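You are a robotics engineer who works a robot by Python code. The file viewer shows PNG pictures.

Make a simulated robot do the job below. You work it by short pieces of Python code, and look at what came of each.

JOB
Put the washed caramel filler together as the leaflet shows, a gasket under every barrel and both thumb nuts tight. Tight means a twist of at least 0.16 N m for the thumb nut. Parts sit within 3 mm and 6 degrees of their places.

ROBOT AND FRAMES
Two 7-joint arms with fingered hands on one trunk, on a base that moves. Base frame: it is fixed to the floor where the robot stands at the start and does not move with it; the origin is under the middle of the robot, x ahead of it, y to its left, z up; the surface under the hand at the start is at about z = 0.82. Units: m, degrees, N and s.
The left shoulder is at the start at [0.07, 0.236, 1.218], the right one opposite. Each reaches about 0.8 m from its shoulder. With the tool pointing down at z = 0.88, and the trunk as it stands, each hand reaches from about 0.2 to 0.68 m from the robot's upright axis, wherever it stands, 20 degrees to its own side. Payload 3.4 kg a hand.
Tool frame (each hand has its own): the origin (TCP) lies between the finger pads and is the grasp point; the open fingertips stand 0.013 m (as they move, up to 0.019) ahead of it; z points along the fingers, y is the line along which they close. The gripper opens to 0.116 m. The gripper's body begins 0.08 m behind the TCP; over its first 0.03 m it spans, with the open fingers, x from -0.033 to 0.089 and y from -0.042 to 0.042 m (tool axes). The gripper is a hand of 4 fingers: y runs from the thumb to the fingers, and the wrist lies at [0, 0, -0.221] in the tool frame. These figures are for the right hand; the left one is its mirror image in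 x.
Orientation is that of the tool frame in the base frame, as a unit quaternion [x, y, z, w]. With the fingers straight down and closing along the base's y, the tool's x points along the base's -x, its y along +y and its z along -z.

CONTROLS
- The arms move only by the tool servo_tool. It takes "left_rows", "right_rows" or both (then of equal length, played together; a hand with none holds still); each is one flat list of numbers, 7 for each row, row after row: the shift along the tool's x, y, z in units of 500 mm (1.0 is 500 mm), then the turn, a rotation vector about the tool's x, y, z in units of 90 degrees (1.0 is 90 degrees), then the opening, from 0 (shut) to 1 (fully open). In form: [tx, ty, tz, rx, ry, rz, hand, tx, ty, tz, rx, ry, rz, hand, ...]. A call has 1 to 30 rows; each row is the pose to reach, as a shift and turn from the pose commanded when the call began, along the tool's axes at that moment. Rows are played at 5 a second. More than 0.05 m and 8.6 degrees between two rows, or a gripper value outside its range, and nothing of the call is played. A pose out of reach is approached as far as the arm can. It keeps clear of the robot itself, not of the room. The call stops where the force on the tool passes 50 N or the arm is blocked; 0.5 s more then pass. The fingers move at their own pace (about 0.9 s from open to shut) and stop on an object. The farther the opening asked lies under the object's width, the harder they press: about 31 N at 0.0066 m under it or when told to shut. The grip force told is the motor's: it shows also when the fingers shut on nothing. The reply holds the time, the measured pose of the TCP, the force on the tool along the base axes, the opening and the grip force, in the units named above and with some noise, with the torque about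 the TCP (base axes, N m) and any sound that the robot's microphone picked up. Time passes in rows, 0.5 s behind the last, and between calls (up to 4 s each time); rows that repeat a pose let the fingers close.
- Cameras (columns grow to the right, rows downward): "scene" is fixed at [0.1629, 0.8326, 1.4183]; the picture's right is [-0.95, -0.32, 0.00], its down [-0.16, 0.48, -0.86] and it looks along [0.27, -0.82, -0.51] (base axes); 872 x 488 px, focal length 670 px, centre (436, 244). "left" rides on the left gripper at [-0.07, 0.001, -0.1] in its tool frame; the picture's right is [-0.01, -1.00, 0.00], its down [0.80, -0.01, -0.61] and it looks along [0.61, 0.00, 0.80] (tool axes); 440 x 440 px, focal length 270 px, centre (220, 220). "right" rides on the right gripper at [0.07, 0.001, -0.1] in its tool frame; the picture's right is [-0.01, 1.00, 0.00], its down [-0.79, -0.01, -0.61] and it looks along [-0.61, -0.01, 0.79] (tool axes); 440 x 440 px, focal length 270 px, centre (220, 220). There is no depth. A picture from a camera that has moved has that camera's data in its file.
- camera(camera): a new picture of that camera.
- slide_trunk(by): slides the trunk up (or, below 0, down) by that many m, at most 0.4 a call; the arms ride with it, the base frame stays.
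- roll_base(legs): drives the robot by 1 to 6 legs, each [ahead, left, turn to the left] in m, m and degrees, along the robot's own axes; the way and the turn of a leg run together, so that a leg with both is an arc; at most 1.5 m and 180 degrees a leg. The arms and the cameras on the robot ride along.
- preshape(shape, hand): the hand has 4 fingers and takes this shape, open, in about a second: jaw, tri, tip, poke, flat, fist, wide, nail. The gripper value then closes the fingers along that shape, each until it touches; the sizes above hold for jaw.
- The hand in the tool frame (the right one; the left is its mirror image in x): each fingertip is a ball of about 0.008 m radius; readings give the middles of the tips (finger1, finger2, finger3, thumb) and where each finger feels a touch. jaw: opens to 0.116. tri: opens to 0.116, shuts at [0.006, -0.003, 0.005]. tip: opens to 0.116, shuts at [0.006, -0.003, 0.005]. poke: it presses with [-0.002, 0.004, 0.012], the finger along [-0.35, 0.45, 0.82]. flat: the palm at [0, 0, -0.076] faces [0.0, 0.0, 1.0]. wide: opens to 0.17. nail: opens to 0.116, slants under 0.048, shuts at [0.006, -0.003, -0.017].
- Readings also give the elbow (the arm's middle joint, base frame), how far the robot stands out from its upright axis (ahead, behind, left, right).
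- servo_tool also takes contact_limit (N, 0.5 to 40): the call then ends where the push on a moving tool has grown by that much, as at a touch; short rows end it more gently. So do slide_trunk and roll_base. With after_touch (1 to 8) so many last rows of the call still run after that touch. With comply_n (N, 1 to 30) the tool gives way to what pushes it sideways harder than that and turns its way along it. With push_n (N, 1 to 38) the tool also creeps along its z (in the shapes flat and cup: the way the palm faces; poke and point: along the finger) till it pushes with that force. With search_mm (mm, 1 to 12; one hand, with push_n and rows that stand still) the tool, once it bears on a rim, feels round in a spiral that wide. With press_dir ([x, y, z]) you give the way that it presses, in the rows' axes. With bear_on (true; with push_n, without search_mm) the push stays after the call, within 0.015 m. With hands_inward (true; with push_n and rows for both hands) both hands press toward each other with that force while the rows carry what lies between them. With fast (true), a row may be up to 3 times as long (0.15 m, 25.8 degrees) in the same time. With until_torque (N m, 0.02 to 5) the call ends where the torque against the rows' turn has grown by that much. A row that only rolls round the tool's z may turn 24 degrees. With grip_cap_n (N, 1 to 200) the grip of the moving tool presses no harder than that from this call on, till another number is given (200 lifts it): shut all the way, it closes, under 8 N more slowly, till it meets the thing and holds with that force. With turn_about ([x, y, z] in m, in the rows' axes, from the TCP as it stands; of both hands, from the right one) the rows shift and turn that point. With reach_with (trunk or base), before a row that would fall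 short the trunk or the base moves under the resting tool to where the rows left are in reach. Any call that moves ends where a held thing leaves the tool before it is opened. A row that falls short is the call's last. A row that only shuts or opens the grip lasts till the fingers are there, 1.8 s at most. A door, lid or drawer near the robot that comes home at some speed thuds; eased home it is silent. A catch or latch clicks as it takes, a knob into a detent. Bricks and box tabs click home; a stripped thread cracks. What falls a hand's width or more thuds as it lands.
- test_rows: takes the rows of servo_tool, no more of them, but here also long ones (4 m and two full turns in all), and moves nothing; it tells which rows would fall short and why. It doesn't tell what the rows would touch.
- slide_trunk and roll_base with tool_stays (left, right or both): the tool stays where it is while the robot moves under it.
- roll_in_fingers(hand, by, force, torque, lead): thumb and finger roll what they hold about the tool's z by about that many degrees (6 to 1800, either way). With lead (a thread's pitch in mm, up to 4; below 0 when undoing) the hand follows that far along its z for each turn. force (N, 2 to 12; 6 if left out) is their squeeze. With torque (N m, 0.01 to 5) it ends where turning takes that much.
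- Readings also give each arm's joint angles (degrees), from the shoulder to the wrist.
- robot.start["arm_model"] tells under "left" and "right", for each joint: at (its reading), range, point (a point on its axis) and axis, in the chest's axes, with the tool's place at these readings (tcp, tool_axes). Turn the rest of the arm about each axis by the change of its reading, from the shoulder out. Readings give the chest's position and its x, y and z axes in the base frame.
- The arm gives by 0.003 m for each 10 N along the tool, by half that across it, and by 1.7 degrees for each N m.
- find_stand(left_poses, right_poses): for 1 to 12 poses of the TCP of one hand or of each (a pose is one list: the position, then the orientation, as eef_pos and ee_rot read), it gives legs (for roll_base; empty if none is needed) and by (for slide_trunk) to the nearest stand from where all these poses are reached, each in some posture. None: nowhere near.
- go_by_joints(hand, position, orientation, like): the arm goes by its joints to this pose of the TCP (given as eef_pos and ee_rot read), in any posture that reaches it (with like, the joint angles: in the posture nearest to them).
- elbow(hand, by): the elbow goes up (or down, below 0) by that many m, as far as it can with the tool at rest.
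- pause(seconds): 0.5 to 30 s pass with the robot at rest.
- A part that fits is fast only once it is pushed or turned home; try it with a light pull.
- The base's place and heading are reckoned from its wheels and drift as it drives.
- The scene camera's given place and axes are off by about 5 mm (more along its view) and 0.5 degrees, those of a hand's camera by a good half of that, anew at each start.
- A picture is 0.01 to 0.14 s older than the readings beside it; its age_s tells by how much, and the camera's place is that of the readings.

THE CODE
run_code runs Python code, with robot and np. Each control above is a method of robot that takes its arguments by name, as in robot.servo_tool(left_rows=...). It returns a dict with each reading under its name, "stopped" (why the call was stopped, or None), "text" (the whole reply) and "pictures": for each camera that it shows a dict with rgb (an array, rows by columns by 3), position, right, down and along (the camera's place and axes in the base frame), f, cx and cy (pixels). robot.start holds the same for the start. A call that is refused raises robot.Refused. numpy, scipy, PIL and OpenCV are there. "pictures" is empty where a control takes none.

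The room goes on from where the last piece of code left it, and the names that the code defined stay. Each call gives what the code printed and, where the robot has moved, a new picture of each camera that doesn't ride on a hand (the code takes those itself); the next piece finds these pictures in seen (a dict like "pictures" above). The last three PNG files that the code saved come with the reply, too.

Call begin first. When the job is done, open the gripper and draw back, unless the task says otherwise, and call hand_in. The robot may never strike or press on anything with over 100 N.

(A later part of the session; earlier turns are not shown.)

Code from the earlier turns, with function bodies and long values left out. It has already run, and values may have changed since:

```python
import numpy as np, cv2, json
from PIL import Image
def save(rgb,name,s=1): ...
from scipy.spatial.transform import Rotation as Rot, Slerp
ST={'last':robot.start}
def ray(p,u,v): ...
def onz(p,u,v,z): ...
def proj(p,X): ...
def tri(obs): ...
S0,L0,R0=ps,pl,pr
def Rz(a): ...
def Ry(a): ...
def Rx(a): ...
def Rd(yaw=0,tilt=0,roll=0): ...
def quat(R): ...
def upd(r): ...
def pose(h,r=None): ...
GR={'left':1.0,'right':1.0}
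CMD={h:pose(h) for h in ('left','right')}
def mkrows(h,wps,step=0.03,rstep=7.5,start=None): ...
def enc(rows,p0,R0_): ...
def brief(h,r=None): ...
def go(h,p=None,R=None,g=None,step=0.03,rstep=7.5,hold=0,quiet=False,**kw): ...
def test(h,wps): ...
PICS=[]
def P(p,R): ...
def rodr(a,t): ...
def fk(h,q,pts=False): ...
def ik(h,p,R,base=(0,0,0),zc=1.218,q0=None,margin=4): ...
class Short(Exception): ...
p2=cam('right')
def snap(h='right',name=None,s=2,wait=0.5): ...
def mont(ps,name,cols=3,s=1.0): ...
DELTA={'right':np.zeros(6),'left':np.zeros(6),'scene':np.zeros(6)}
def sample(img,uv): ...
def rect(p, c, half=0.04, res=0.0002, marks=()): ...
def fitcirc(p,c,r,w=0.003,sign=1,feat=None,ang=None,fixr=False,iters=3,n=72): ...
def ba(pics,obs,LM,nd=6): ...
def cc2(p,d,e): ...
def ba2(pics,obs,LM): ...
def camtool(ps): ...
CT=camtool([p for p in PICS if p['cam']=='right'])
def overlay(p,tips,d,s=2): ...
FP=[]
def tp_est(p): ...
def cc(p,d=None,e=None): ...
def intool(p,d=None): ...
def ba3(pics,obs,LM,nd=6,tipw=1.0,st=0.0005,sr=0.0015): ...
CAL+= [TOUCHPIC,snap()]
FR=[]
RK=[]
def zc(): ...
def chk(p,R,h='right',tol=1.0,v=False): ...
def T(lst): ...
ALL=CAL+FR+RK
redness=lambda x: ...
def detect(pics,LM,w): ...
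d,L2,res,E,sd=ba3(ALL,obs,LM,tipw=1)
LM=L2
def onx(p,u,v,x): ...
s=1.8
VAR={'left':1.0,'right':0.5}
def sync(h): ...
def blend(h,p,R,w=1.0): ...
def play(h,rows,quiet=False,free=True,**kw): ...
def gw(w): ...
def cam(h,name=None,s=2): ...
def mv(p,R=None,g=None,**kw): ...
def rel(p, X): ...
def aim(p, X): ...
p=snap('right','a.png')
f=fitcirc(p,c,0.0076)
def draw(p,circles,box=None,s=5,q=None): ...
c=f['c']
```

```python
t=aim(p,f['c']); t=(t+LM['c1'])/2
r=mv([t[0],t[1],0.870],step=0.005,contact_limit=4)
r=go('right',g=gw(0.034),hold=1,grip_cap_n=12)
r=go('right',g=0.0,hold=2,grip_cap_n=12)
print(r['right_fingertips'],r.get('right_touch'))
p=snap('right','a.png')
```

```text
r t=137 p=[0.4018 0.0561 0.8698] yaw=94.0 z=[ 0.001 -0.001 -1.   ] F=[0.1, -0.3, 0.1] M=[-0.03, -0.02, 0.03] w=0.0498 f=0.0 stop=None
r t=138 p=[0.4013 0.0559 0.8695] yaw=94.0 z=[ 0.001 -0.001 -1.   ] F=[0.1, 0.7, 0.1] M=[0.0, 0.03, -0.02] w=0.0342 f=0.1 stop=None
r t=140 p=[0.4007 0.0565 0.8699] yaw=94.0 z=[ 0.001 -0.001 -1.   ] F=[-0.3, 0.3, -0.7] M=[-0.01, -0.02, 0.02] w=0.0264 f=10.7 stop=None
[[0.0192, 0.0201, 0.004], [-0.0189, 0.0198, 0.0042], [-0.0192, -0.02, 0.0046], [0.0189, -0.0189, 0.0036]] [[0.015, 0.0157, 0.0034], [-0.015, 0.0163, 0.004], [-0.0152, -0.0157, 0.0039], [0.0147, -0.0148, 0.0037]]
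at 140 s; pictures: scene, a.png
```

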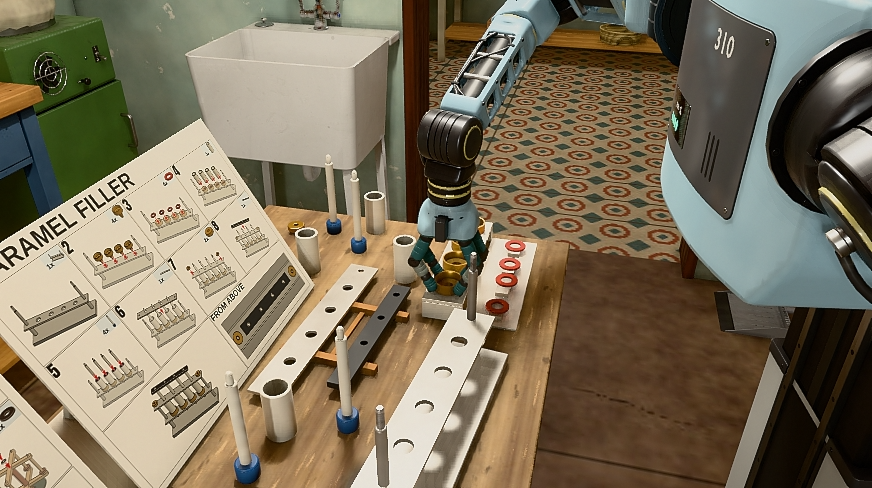

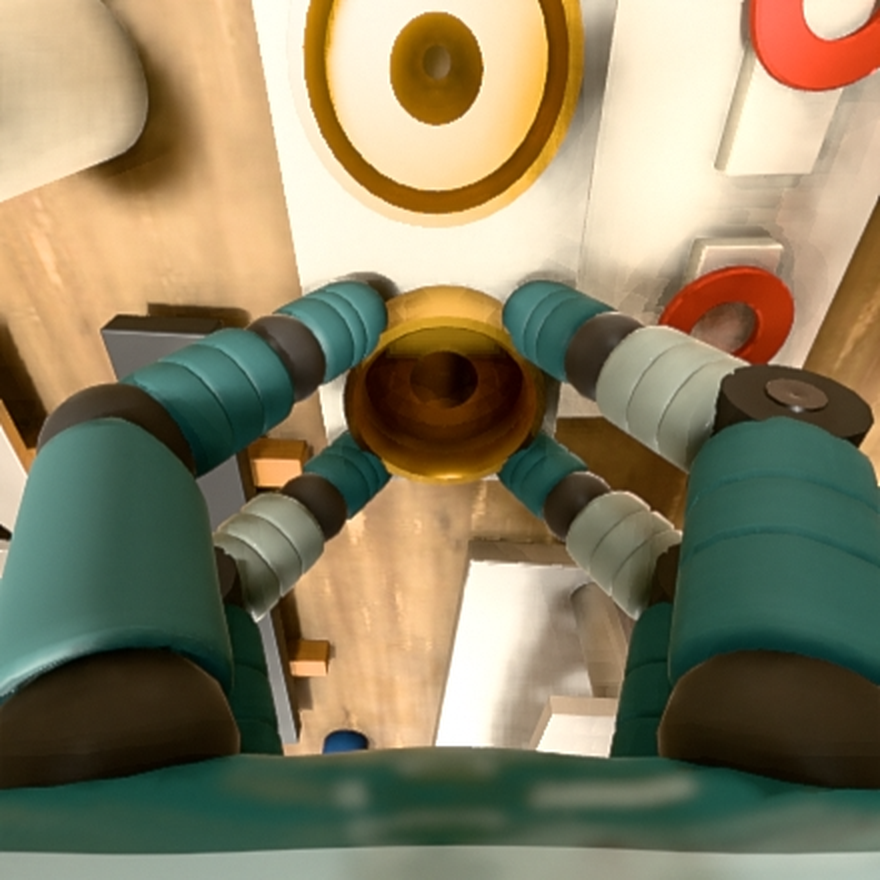

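```python
def up(dz,step=0.01,**kw): return go('right',CMD['right'][0]+[0,0,dz],step=step,**kw)
up(0.04,0.006); r=up(0.06,0.02)
print(r['right_fingertips'],r.get('right_touch'))
p=snap('right','a.png'); sc=cam('scene')
def crop(p,X,hw=60,s=5):
    m=proj(cc(p),X); b=(int(m[0])-hw,int(m[1])-hw,int(m[0])+hw,int(m[1])+hw)
    return np.array(Image.fromarray(p['rgb']).crop(b).resize((2*hw*s,2*hw*s),Image.LANCZOS))
save(crop(sc,CMD['right'][0],70,6),'b.png')
```

```text
r t=142 p=[0.4023 0.0559 0.9095] yaw=94.0 z=[ 0.001 -0.001 -1.   ] F=[0.1, 0.2, -0.9] M=[-0.01, 0.02, 0.02] w=0.0257 f=12.6 stop=None
r t=143 p=[0.4015 0.0556 0.9712] yaw=94.0 z=[ 0.001 -0.001 -1.   ] F=[-0.5, 1.0, -1.4] M=[0.01, 0.0, 0.0] w=0.0255 f=11.9 stop=None
[[0.0191, 0.0183, 0.0041], [-0.0189, 0.0198, 0.0042], [-0.0186, -0.0185, 0.0043], [0.0189, -0.0189, 0.0036]] [[0.0153, 0.016, 0.0045], [-0.0152, 0.0164, 0.0038], [-0.0159, -0.0153, 0.0038], [0.0154, -0.0152, 0.0037]]
at 144 s; pictures: scene, a.png, b.png
```

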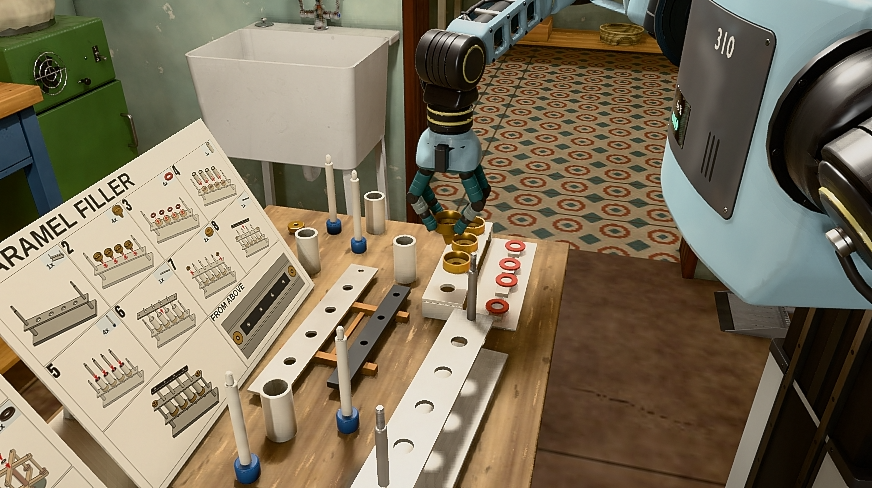

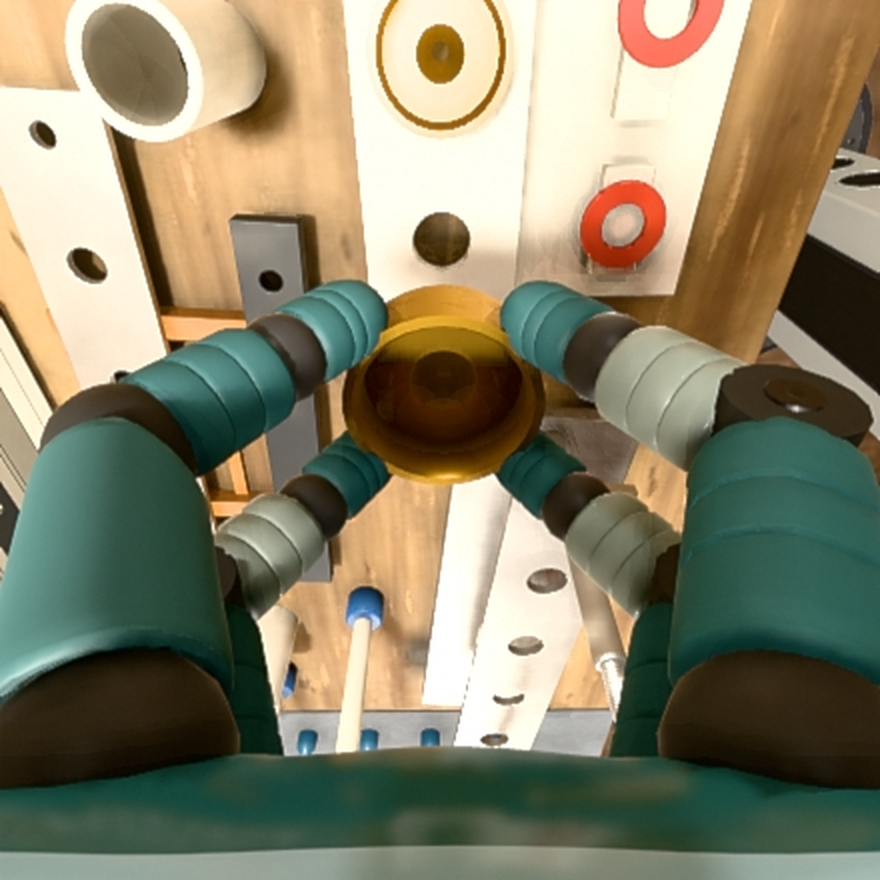

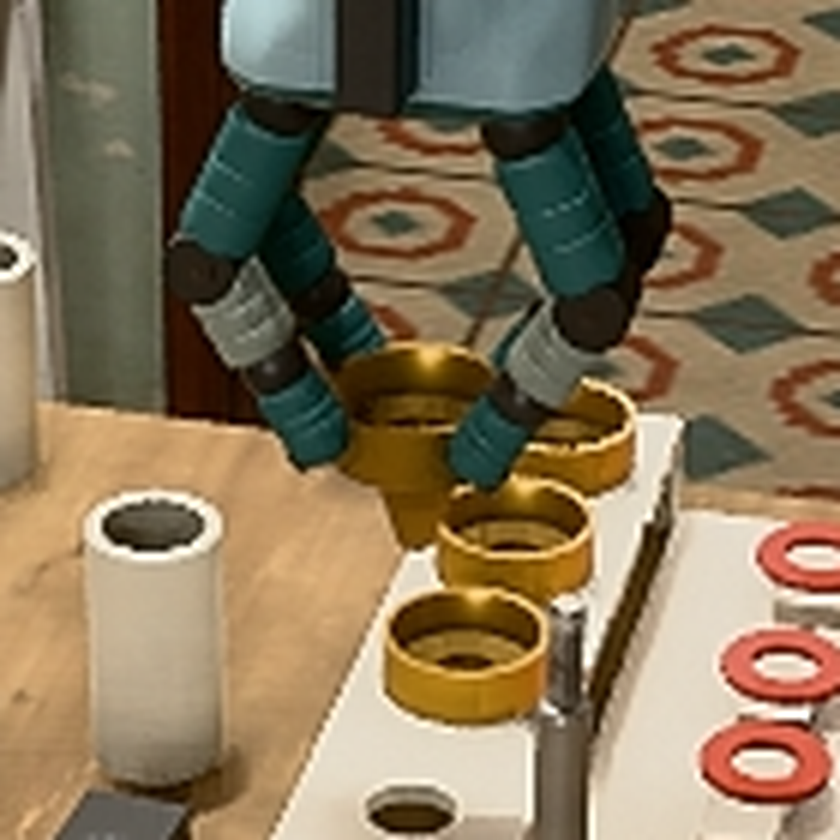

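```python
for uv in [(445,212),(470,214),(475,160),(250,150),(272,180),(295,165),(340,180),(335,232)]:
    o,dd=ray(S0,*uv); X=o+dd*(0.51-o[1])/dd[1]; print(uv,X-[0.2986,0.4996,1.1401])
YF=90-1.62
h=LM['h4']
mv([0.40,0.06,1.06],Rd(YF),quiet=True)
mv([h[0],h[1],1.06],quiet=True)
mv([h[0],h[1],0.975])
p=snap('right'); f=fitcirc(p,h,0.0104); print(f,aim(p,f['c']))
save(draw(p,[(f['c'],f['r'])],box=(0,0,440,440),s=2),'a.png')
```

```text
(445, 212) [-0.0336  0.0104  0.0989]
(470, 214) [-0.0484  0.0104  0.1001]
(475, 160) [-0.0503  0.0104  0.1333]
(250, 150) [0.0904 0.0104 0.1205]
(272, 180) [0.0778 0.0104 0.1024]
(295, 165) [0.0605 0.0104 0.1148]
(340, 180) [0.0314 0.0104 0.1093]
(335, 232) [0.0378 0.0104 0.0729]
r t=150 p=[0.3392 0.3946 0.9754] yaw=88.5 z=[ 0.  0. -1.] F=[0.4, -0.4, -0.7] M=[-0.01, -0.04, -0.04] w=0.025 f=11.8 stop=None
{'c': array([0.3406, 0.3944, 0.8906]), 'r': np.float64(0.01061086553192035), 'uv': array([218.2803, 135.0696]), 'inl': 0.6944444444444444} [0.3428 0.3946 0.8906]
at 151 s; pictures: scene, a.png
```

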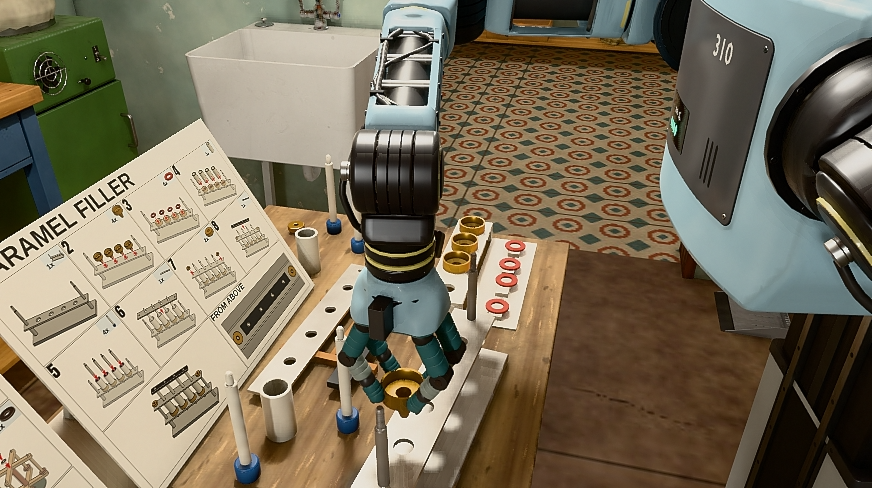

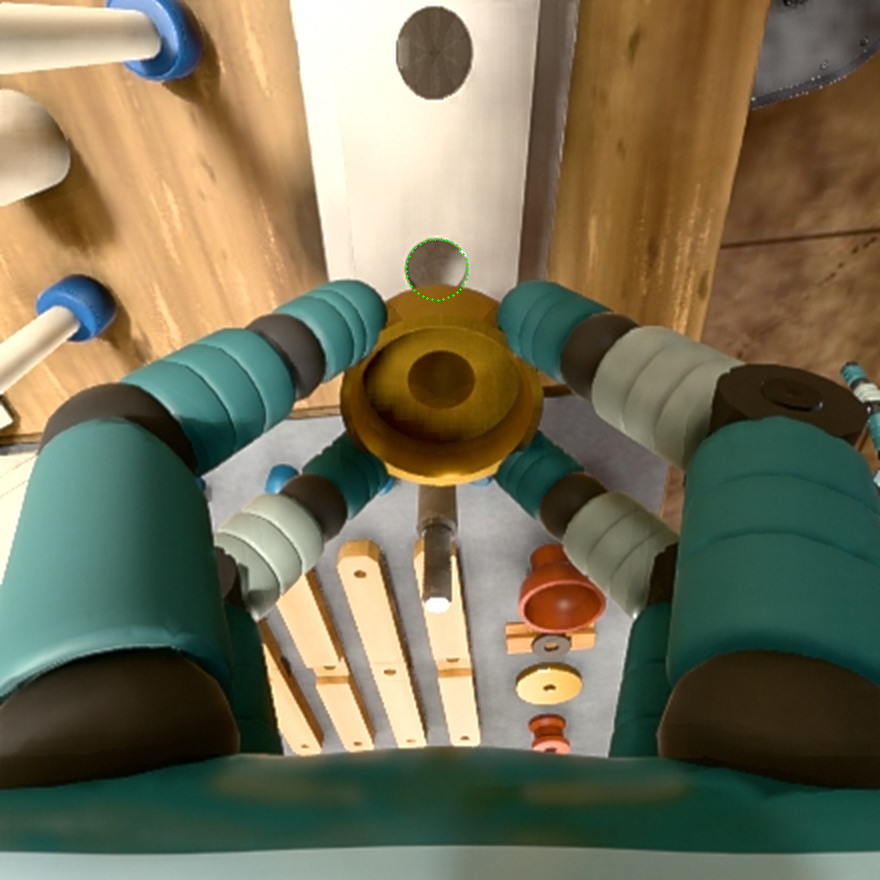

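```python
t=aim(p,f['c'])
mv([t[0],t[1],0.945],step=0.01)
r=mv([t[0],t[1],0.912],step=0.004,contact_limit=3)
if not r['stopped']: r=mv([t[0],t[1],0.903],step=0.001,contact_limit=3)
r=upd(robot.pause(seconds=0.5)); print(r['right_mean force'],r['right_eef_pos'],r['right_touch'])
p=snap('right','a.png',wait=0)
```

```text
r t=152 p=[0.3415 0.3948 0.9467] yaw=88.5 z=[ 0.  0. -1.] F=[0.0, 0.2, -2.1] M=[-0.01, -0.01, -0.01] w=0.0253 f=11.8 stop=None
r t=155 p=[0.3411 0.394  0.912 ] yaw=88.5 z=[ 0.  0. -1.] F=[0.1, 0.3, -1.6] M=[-0.01, 0.02, 0.05] w=0.0253 f=12.1 stop=None
r t=157 p=[0.3414 0.3949 0.903 ] yaw=88.5 z=[ 0.  0. -1.] F=[-1.6, 0.0, -0.7] M=[0.02, 0.02, -0.01] w=0.0252 f=11.7 stop=stopped in row 10 (right hand): the force on the tool changed by as much as was asked; the commanded pose now lies on the row's line, as far along as the tool got
[-0.84, 0.35, -0.93] [0.3416, 0.395, 0.9032] [[0.0151, 0.0151, 0.0038], [-0.0148, 0.016, 0.004], [-0.0148, -0.016, 0.0042], [0.0144, -0.015, 0.0044]]
at 158 s; pictures: scene, a.png
```

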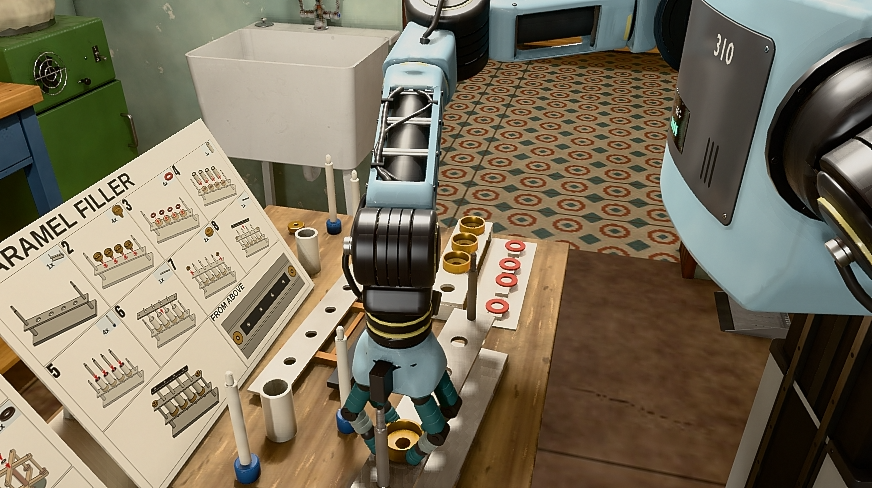

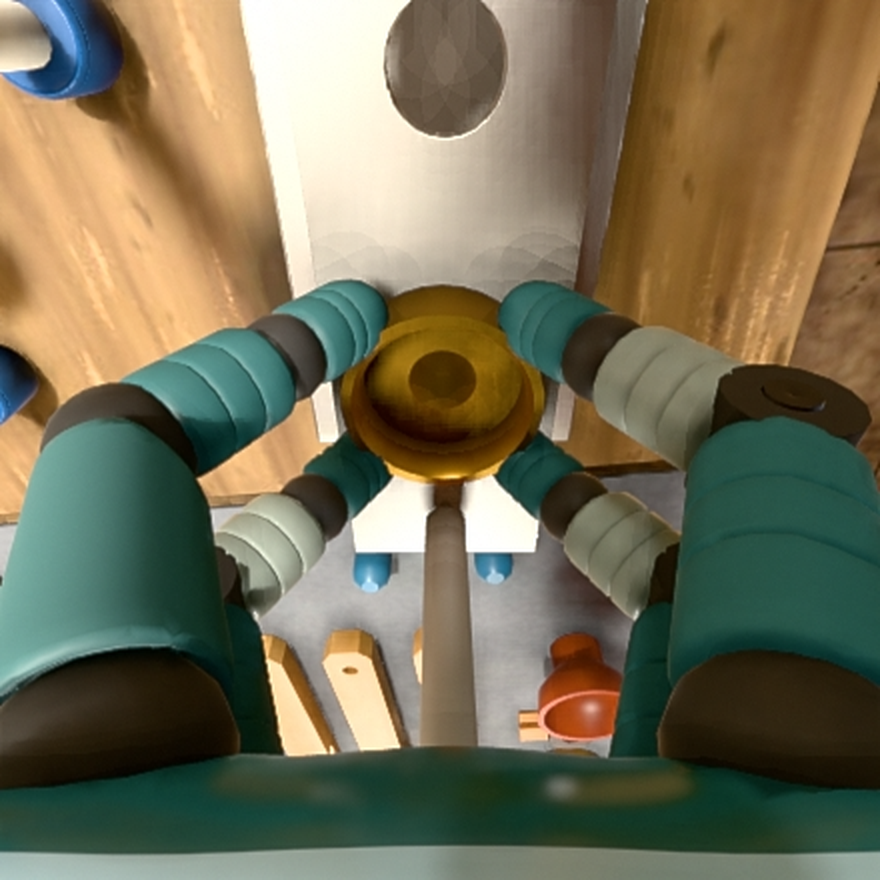

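```python
go('right',g=gw(0.046),hold=2,quiet=True)
up(0.03,0.01,quiet=True); pa=snap(); up(0.05,0.02,quiet=True); pb=snap()
for p in(pa,pb):
    for z in(0.8925,0.8948):
        f=fitcirc(p,[h[0],h[1],z],0.0076); print(z,f)
    print(fitcirc(p,LM['h3'],0.0104))
save(np.hstack([draw(p,[([h[0],h[1],0.9068],0.0218),([h[0],h[1],0.8908],0.0218),([h[0],h[1],0.8948],0.0076)],s=6) for p in(pa,pb)]),'a.png')
```

```text
0.8925 {'c': array([0.3412, 0.3964, 0.8925]), 'r': np.float64(0.008052628633027963), 'uv': array([224.2289, 161.0547]), 'inl': 1.0}
0.8948 {'c': array([0.3412, 0.3953, 0.8948]), 'r': np.float64(0.007919192941639315), 'uv': array([224.2265, 161.0533]), 'inl': 1.0}
{'c': array([0.3389, 0.335 , 0.891 ]), 'r': np.float64(0.010575538966144575), 'uv': array([226.0724,  27.4153]), 'inl': 0.6805555555555556}
0.8925 {'c': array([0.342 , 0.3941, 0.8925]), 'r': np.float64(0.00794764156368351), 'uv': array([221.7929, 130.5194]), 'inl': 1.0}
0.8948 {'c': array([0.342 , 0.3933, 0.8948]), 'r': np.float64(0.007852333596520647), 'uv': array([221.7867, 130.5167]), 'inl': 1.0}
{'c': array([0.3398, 0.3331, 0.891 ]), 'r': np.float64(0.010482403601682844), 'uv': array([222.4931,  23.9855]), 'inl': 0.8611111111111112}
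at 163 s; pictures: scene, a.png
```

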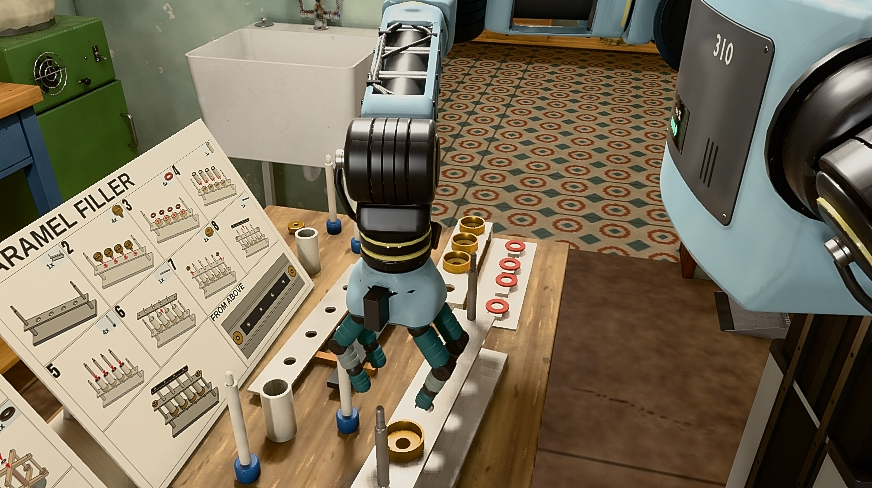

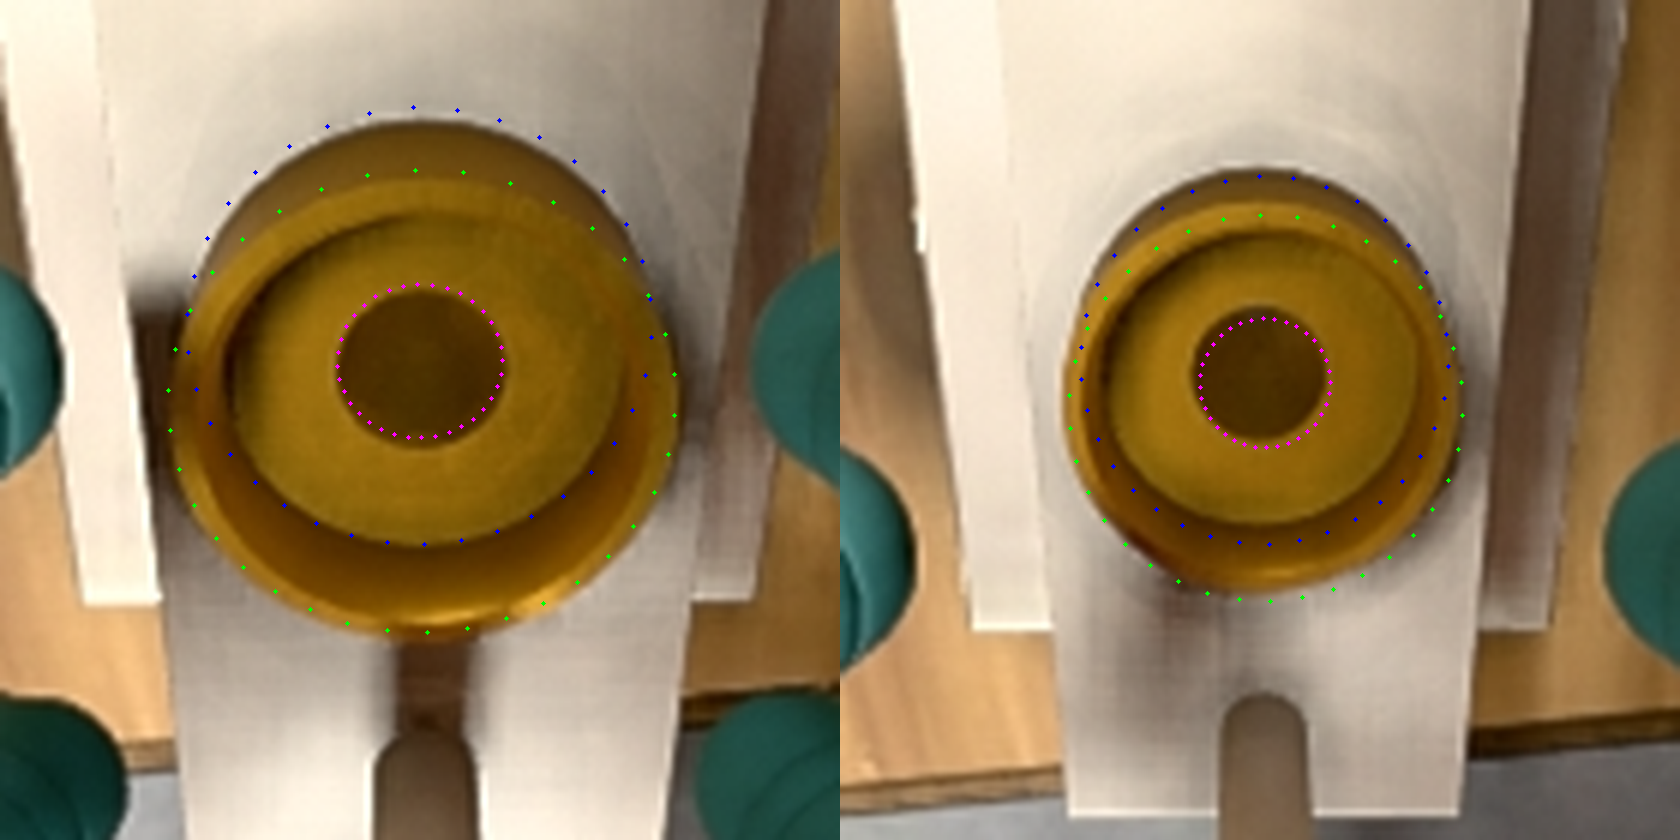

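```python
pc=PICS[pa['id']-1]; cc(pc); print(pc['est'][0])
for z in(0.888,0.8895,0.891,0.8925):
    f=fitcirc(pc,[LM['h3'][0],LM['h3'][1],z],0.0104); print(z,rel(pc,f['c']),f['r'],f['inl'])
for z in(0.890,0.892,0.894):
    f=fitcirc(pc,[h[0],h[1],z],0.0078); print(z,rel(pc,f['c']),f['r'],f['inl'])
pp=[p for p in PICS if p['cam']=='right' and abs(p['tool'][0][2]-0.87)<0.002][0]; cc(pp); print(pp['est'][0])
for z in(0.857,0.859,0.861):
    f=fitcirc(pp,[*LM['c2'][:2],z],0.0078); print(z,rel(pp,f['c']),f['r'],f['inl'])
    f=fitcirc(pp,[*LM['c1'][:2],z],0.0078); print(z,rel(pp,f['c']),f['r'],f['inl'])
```

```text
[0.3418 0.3944 0.9048]
0.888 [-0.0022 -0.0604 -0.0168] 0.010850350056879916 0.7638888888888888
0.8895 [-0.0022 -0.0605 -0.0153] 0.010707831026399309 0.7638888888888888
0.891 [-0.0022 -0.0606 -0.0138] 0.010569619913948631 0.7638888888888888
0.8925 [-0.0021 -0.0606 -0.0123] 0.010427080711872245 0.7638888888888888
0.89 [ 0.0002  0.0024 -0.0148] 0.008250507873533392 0.7916666666666666
0.892 [ 0.0002  0.0012 -0.0128] 0.008103574130423416 0.7916666666666666
0.894 [ 0.0002  0.     -0.0108] 0.0079584265843173 0.7916666666666666
[0.4009 0.0561 0.8697]
0.857 [ 0.0052 -0.0599 -0.0127] 0.007961403990095933 1.0
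0.857 [-0.0002  0.0011 -0.0127] 0.008060048685258708 0.7916666666666666
0.859 [ 0.0051 -0.06   -0.0107] 0.007818907537540757 0.9722222222222222
0.859 [-0.0001 -0.0001 -0.0107] 0.00791251820511391 0.7916666666666666
0.861 [ 0.0052 -0.0601 -0.0087] 0.0076743473353460085 0.9722222222222222
0.861 [ 0.     -0.0013 -0.0087] 0.007769521449234223 0.7916666666666666
at 163 s; pictures: none, as the robot has not moved
```

```python
def tp_est(p):
    tp,tR=p['tool']; M=np.stack([p['right'],p['down'],p['along']],1)
    R2=M@CT[1].T; Rs=[tR,R2]; 
    if 'cmd' in p and np.linalg.norm(p['cmd'][0]-tp)<0.004: Rs.append(p['cmd'][1])
    R=Rot.from_matrix(np.array(Rs)).mean().as_matrix()
    ts=[tp,np.array(p['position'])-R@CT[0]]
    if len(Rs)==3: ts+=[p['cmd'][0]]*2
    return np.mean(ts,0),R
def touch_centre(r=None,R=None):
    r=r or ST['last']; T_=[t for t in (r.get('right_touch') or []) if t is not None]
    return len(T_),(np.mean(T_,0) if T_ else None)
def pick_cup(k):
    c=LM[k]
    z=CMD['right'][0][2]
    mv([*CMD['right'][0][:2],1.05],g=gw(0.05),quiet=True)
    mv([c[0],max(c[1],0.0),1.04],Rd(94.2),quiet=True)
    mv([c[0],c[1],0.90],quiet=True)
    p=snap(); f=fitcirc(p,c,0.0078); t=aim(p,f['c']); print('cup',t-c,f['inl']); assert np.linalg.norm((t-c)[:2])<0.004
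    r=mv([t[0],t[1],0.870],step=0.005,contact_limit=4); assert not r['stopped']
    go('right',g=gw(0.034),hold=0,grip_cap_n=12,quiet=True)
    r=go('right',g=0.0,hold=2,grip_cap_n=12); n,m=touch_centre(); print(n,m); assert n==4
    up(0.04,0.006,quiet=True); up(0.06,0.02,quiet=True); n,m=touch_centre(); assert n==4
    return m
def place_cup(k,yaw):
    h=LM[k]; c=CMD['right'][0]
    mv([c[0],max(c[1],0.0),1.06],quiet=True)
    if yaw<0:
        mv([0.40,0.20,1.06],Rd(0),quiet=True)
    mv([h[0],h[1],1.06],Rd(yaw),quiet=True)
    mv([h[0],h[1],0.985],quiet=True)
    p=snap(); f=fitcirc(p,h,0.0105); t=aim(p,f['c']); print('hole',t-h,f['inl']); assert np.linalg.norm((t-h)[:2])<0.004
    n,m=touch_centre(); assert n==4
    mv([t[0],t[1],0.945],step=0.01,quiet=True)
    r=mv([t[0],t[1],0.911],step=0.004,contact_limit=3)
    if not r['stopped']: r=mv([t[0],t[1],0.9035],step=0.001,contact_limit=2.5)
    assert CMD['right'][0][2]<0.908
    go('right',g=gw(0.046),hold=2,quiet=True)
    up(0.07,0.015,quiet=True); p=snap(); f=fitcirc(p,[h[0],h[1],0.895],0.0078); print('seat',f['c']-h,f['inl'])
    return p
pick_cup('c2'); pa=place_cup('h3',YF)
pick_cup('c3'); pb=place_cup('h2',YF)
mont([pa,pb],'a.png',2,2)
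```

```text
cup [ 0.0015  0.     -0.0002] 0.2916666666666667
r t=172 p=[ 0.4071 -0.0043  0.8702] yaw=94.1 z=[-0.001 -0.001 -1.   ] F=[-0.3, -0.4, -0.6] M=[-0.03, -0.03, 0.01] w=0.05 f=0.1 stop=None
r t=174 p=[ 0.4062 -0.0044  0.8712] yaw=94.1 z=[ 0.001 -0.001 -1.   ] F=[-0.4, -0.1, 0.3] M=[-0.01, 0.02, -0.02] w=0.0272 f=8.6 stop=None
4 [-0.     -0.0001  0.0041]
hole [ 0.0009 -0.0015 -0.0008] 0.9305555555555556
r t=188 p=[0.3408 0.3338 0.9121] yaw=88.7 z=[-0.003  0.003 -1.   ] F=[-2.1, 1.6, -0.3] M=[0.04, 0.02, -0.02] w=0.0262 f=12.0 stop=None
r t=190 p=[0.3396 0.3337 0.9064] yaw=88.7 z=[-0.004  0.004 -1.   ] F=[0.0, 1.5, -2.7] M=[0.06, 0.01, 0.01] w=0.0262 f=11.9 stop=stopped in row 7 (right hand): the force on the tool changed by as much as was asked; the commanded pose now lies on the row's line, as far along as the tool got
seat [ 0.0012 -0.0018  0.004 ] 1.0
cup [ 0.0013  0.0011 -0.0005] 0.4722222222222222
r t=203 p=[ 0.4102 -0.0627  0.8721] yaw=94.1 z=[-0.001 -0.001 -1.   ] F=[0.2, 0.1, 0.9] M=[-0.02, 0.0, -0.01] w=0.0503 f=0.2 stop=None
r t=205 p=[ 0.4113 -0.0633  0.8705] yaw=94.1 z=[-0.001 -0.001 -1.   ] F=[0.0, 0.0, -0.3] M=[0.01, -0.01, -0.01] w=0.0274 f=8.5 stop=None
4 [ 0.0001 -0.0003  0.0041]
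hole [-0.0001 -0.0002  0.0002] 0.7222222222222222
r t=218 p=[0.3373 0.2746 0.9106] yaw=88.4 z=[ 0.001  0.001 -1.   ] F=[-0.3, 0.0, -1.1] M=[-0.01, 0.01, 0.0] w=0.027 f=11.9 stop=None
r t=221 p=[0.337  0.2743 0.906 ] yaw=88.4 z=[ 0.001  0.001 -1.   ] F=[0.1, 0.5, -1.1] M=[0.0, 0.0, 0.01] w=0.027 f=11.9 stop=stopped in row 8 (right hand): the force on the tool changed by as much as was asked; the commanded pose now lies on the row's line, as far along as the tool got
seat [-0.0002 -0.0001  0.0041] 1.0
at 224 s; pictures: scene, a.png
```

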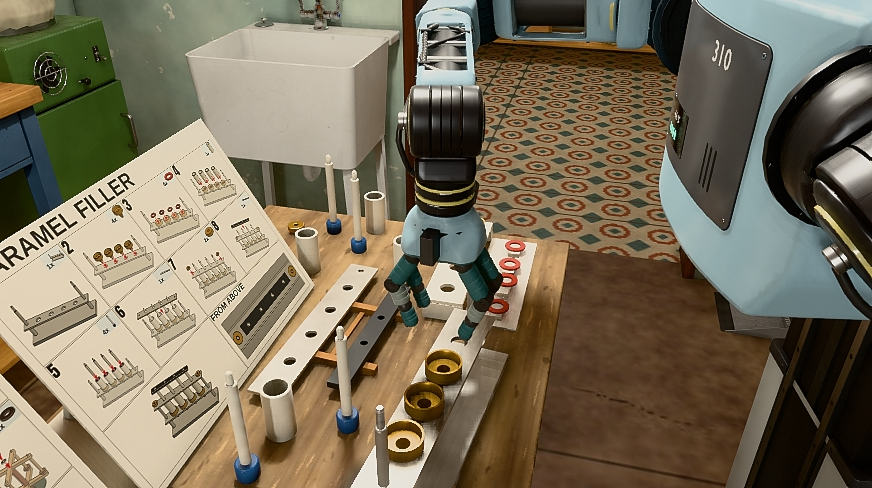

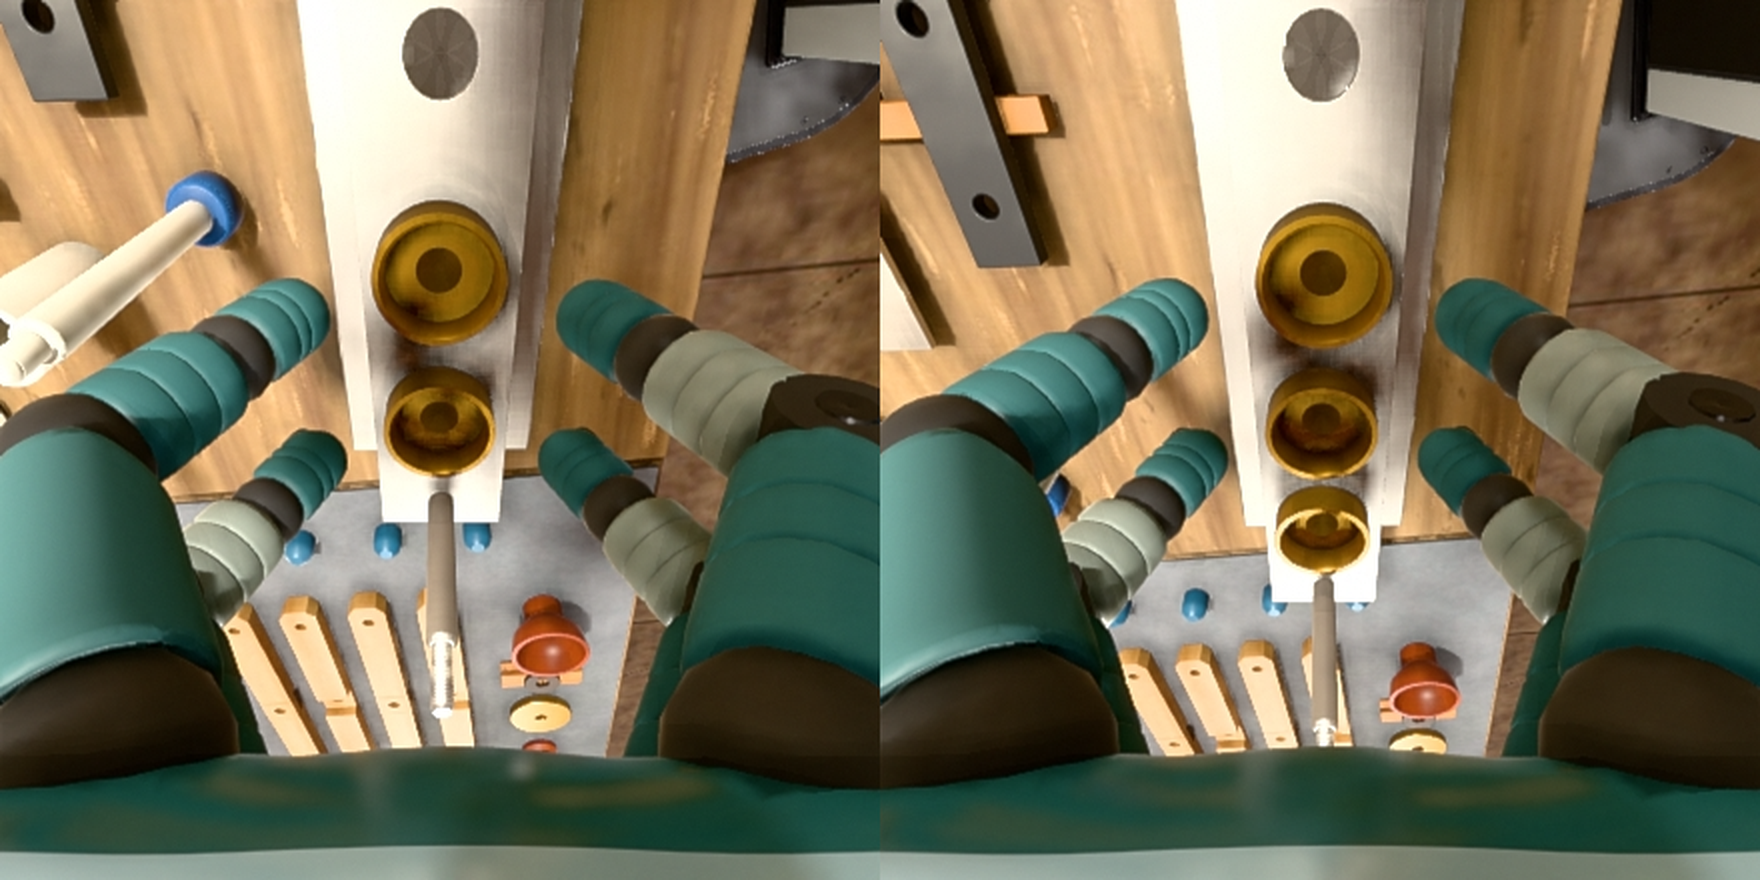

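```python
chk([*LM['h1'][:2],0.905],Rd(YF-180),v=True); chk([*LM['h1'][:2],1.06],Rd(YF-180),v=True)
pick_cup('c4'); pa=place_cup('h1',YF-180)
save(pa['rgb'],'a.png',2); print(ST['last']['right_joint angles'])
```

```text
ik [0.336 0.214 0.905] [ 145.  -20. -144.  140.   47.  -12. -169.] 83.35
Traceback (most recent call last):
  File "code47", line 2, in <module>
    chk([*LM['h1'][:2],0.905],Rd(YF-180),v=True); chk([*LM['h1'][:2],1.06],Rd(YF-180),v=True)
    ~~~^^^^^^^^^^^^^^^^^^^^^^^^^^^^^^^^^^^^^^^^^
  File "code34", line 7, in chk
    if e>tol: raise Short('ik')
              ^^^^^^^^^^^^^^^^^
Short: ik
at 224 s; pictures: none, as the robot has not moved
```

```python
def yawof(R): return np.degrees(np.arctan2(-R[0,1],R[1,1]))
def chk(p,R,h='right',tol=1.0,v=False):
    q0=np.array(ST['last'][h+'_joint angles'],float); q0[6]-=yawof(R)-yawof(pose(h)[1])
    q,e=ik(h,p,R,ST['last']['robot x, y, heading'],zc(),q0=q0,margin=2.5)
    if v or e>tol: print('ik',np.round(p,3),np.round(q),round(e,2))
    if e>tol: raise Short('ik')
    return q
chk([*LM['h1'][:2],0.905],Rd(YF-180),v=True); chk([*LM['h1'][:2],1.06],Rd(YF-180),v=True)
pick_cup('c4'); pa=place_cup('h1',YF-180)
save(pa['rgb'],'a.png',2); print(ST['last']['right_joint angles'])
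```

```text
ik [0.336 0.214 0.905] [  80.   39. -109.  124.   70.  -75.  107.] 0.0
ik [0.336 0.214 1.06 ] [ 95.  43. -91. 131.  94. -89. 106.] 0.0
cup [0.0004 0.0005 0.0004] 0.6944444444444444
r t=234 p=[ 0.4154 -0.1245  0.869 ] yaw=94.0 z=[ 0. -0. -1.] F=[0.3, -0.4, 0.0] M=[-0.05, -0.03, -0.06] w=0.0493 f=0.0 stop=None
r t=236 p=[ 0.4154 -0.1241  0.8686] yaw=94.0 z=[-0.001  0.001 -1.   ] F=[-0.3, -0.2, -0.5] M=[0.05, 0.02, 0.02] w=0.0264 f=8.6 stop=None
4 [0.0001 0.0001 0.004 ]
hole [ 0.0023  0.0021 -0.0003] 0.9722222222222222
r t=253 p=[0.3368 0.2154 0.9109] yaw=-91.4 z=[-0.003 -0.006 -1.   ] F=[-0.7, -0.7, -0.3] M=[-0.01, -0.03, 0.0] w=0.026 f=11.8 stop=None
r t=256 p=[0.3378 0.215  0.904 ] yaw=-91.4 z=[-0.    -0.006 -1.   ] F=[-1.4, -1.7, -0.2] M=[-0.02, 0.03, 0.0] w=0.0258 f=11.6 stop=stopped in row 8 (right hand): the force on the tool changed by as much as was asked; the commanded pose now lies on the row's line, as far along as the tool got
seat [0.0011 0.0013 0.0042] 1.0
[83.0, 41.4, -97.5, 130.0, 78.2, -84.4, 106.2]
at 259 s; pictures: scene, a.png
```

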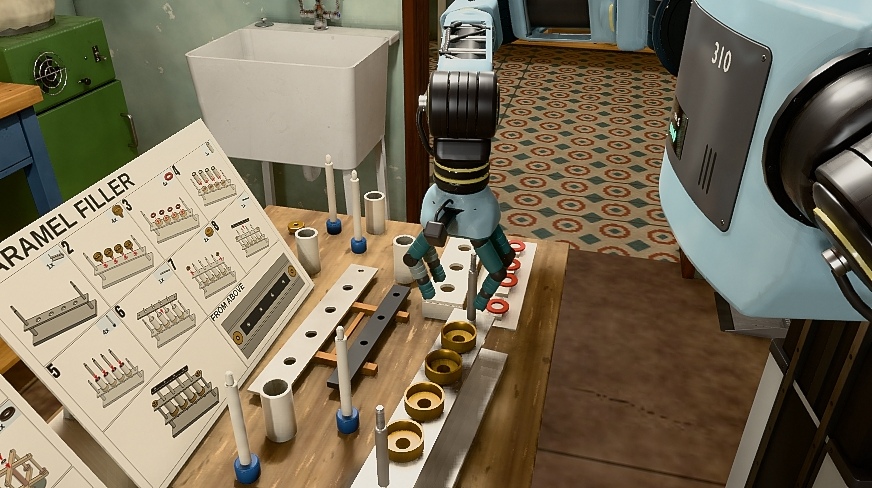

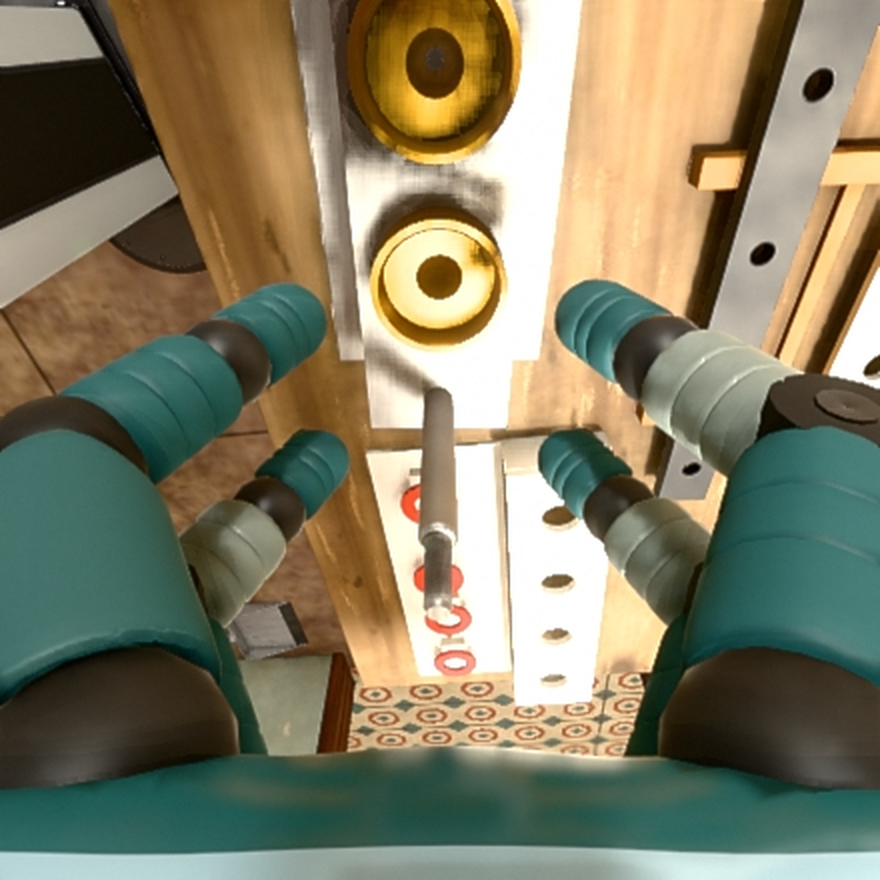

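```python
for i in range(1,5): LM[f'k{i}']=LM[f'h{i}']*[1,1,0]+[0,0,0.895]
def errvis(p,keys,r=0.0079):
    out=[]
    for k in keys:
        f=fitcirc(p,LM[k],r)
        if f and f['inl']>0.6: out.append(np.r_[(LM[k]-aim(p,f['c']))[:2]*1000,f['r']*1000])
    return np.round(out,2)
c=CMD['right'][0].copy()
for dz,st in [(0,0.01),(-0.004,0.002),(-0.004,0.002),(-0.01,0.004),(0.04,0.03),(-0.03,0.03),(-0.004,0.002),(-0.01,0.004)]:
    go('right',CMD['right'][0]+[0,0,dz],step=st,quiet=True,free=False); p=snap()
    print(dz,st,'act-cmd',errvis(p,['k1','k2']).tolist(),'read',np.round((p['tool'][0]-p['cmd'][0])*1000,1),np.round((np.array(p['position'])-p['cmd'][1]@CT[0]-p['cmd'][0])*1000,1),np.round(np.degrees(Rot.from_matrix(p['est'][1]@p['cmd'][1].T).as_rotvec()),2),ST['last']['chest position'])
```

```text
0 0.01 act-cmd [[-1.4, -0.97, 7.66], [-0.53, 0.08, 7.88]] read [-0.5  0.9 -0.5] [-1.   0.  -0.9] [-0.09 -0.01  0.04] [0.0031, 0.2258, 1.2621]
-0.004 0.002 act-cmd [[-1.68, -0.84, 7.65], [-0.76, 0.11, 7.92]] read [-1.2 -0.1 -1.2] [-0.3 -0.2 -0.2] [-0.11  0.03  0.05] [0.0031, 0.2257, 1.2621]
-0.004 0.002 act-cmd [[-2.08, -1.23, 7.64], [-1.16, 0.02, 7.87]] read [-1.3  0.2 -1.2] [-2.8  0.6 -1.4] [-0.11  0.02  0.05] [0.0031, 0.2257, 1.2621]
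-0.01 0.004 act-cmd [[-1.33, -0.47, 7.7], [-0.46, 0.67, 7.91]] read [-1.6  1.3 -0.3] [ 0.3 -1.  -0.5] [-0.07 -0.    0.03] [0.0031, 0.2257, 1.2621]
0.04 0.03 act-cmd [[-1.66, -0.78, 7.62], [-0.8, 0.37, 7.88]] read [-1.5  1.   0.3] [-1.3 -0.2 -1. ] [-0.1   0.01  0.04] [0.0015, 0.2254, 1.2616]
-0.03 0.03 act-cmd [[-1.53, -0.81, 7.72], [-0.66, 0.14, 7.92]] read [-0.5  1.2 -0.5] [-1.1 -1.3 -0. ] [-0.09  0.03  0.02] [0.003, 0.2247, 1.2604]
-0.004 0.002 act-cmd [[-1.32, -1.04, 7.65], [-0.39, 0.06, 7.91]] read [-0.6  0.4  0.2] [-0.7 -0.1  0.3] [-0.09 -0.    0.05] [0.003, 0.2248, 1.2604]
-0.01 0.004 act-cmd [[-2.1, -1.25, 7.63], [-1.21, 0.14, 7.86]] read [-1.1  0.5  0.8] [-1.3  0.2  0.4] [-0.07  0.03  0.04] [0.003, 0.2247, 1.2604]
at 269 s; pictures: scene
```

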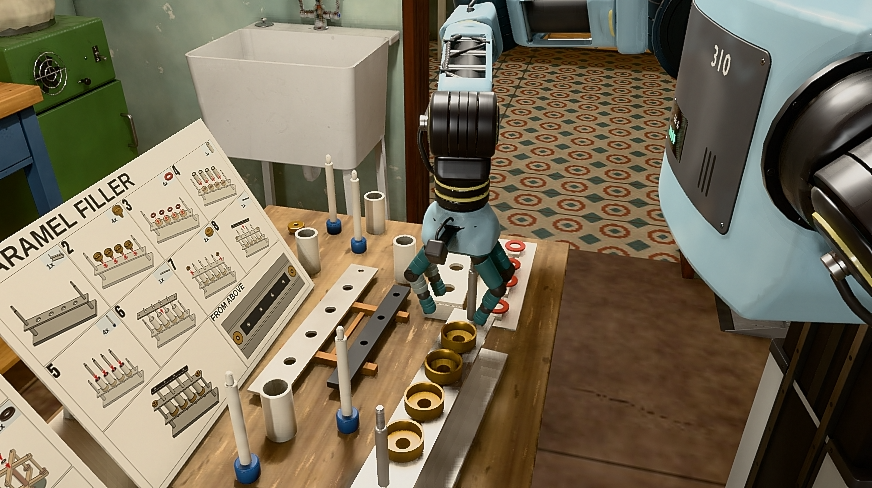

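```python
mv([*CMD['right'][0][:2],1.06],quiet=True)
mv([0.40,0.15,1.06],Rd(0),quiet=True)
mv([0.42,0.05,1.04],Rd(94),quiet=True)
SP=[]
for sh in('tri','tip'):
    r=upd(robot.preshape(shape=sh,hand='right')); GR['right']=1.0; print(sh,r['right_grip_width'],r['right_fingertips'])
    for w in(0.05,0.034,0.012):
        r=go('right',g=gw(w),hold=2,quiet=True); print('  ',w,r['right_grip_width'],r['right_fingertips']); SP.append(cam('right'))
mont(SP,'a.png',3,1.3)
```

```text
tri 0.1142 [[0.0195, 0.0647, 0.0055], [-0.0194, 0.0648, 0.0051], [-0.0193, -0.0652, 0.0043], [0.0178, -0.0651, 0.0054]]
   0.05 0.0496 [[0.018, 0.0332, 0.0059], [-0.0183, 0.0336, 0.0053], [-0.019, -0.033, 0.0052], [0.0181, -0.0329, 0.0045]]
   0.034 0.035 [[0.0188, 0.0246, 0.0042], [-0.0183, 0.025, 0.0035], [-0.0194, -0.0255, 0.0037], [0.0185, -0.0248, 0.0045]]
   0.012 0.0127 [[0.0187, 0.0126, 0.0032], [-0.019, 0.0141, 0.004], [-0.0183, -0.0145, 0.0045], [0.019, -0.0138, 0.0051]]
tip 0.1159 [[0.0195, 0.0642, 0.0055], [-0.0183, 0.0634, 0.0056], [-0.0192, -0.0644, 0.006], [0.0191, -0.0654, 0.0059]]
   0.05 0.0502 [[0.0187, 0.0328, 0.0043], [-0.0192, 0.033, 0.0043], [-0.019, -0.0321, 0.0054], [0.0184, -0.0327, 0.0051]]
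   0.034 0.0329 [[0.0201, 0.0245, 0.0038], [-0.0186, 0.0248, 0.0051], [-0.0187, -0.0248, 0.0037], [0.0197, -0.0251, 0.0053]]
   0.012 0.0119 [[0.0188, 0.0124, 0.0035], [-0.0196, 0.0126, 0.0039], [-0.0193, -0.0127, 0.0044], [0.0189, -0.0141, 0.0051]]
at 289 s; pictures: scene, a.png
```

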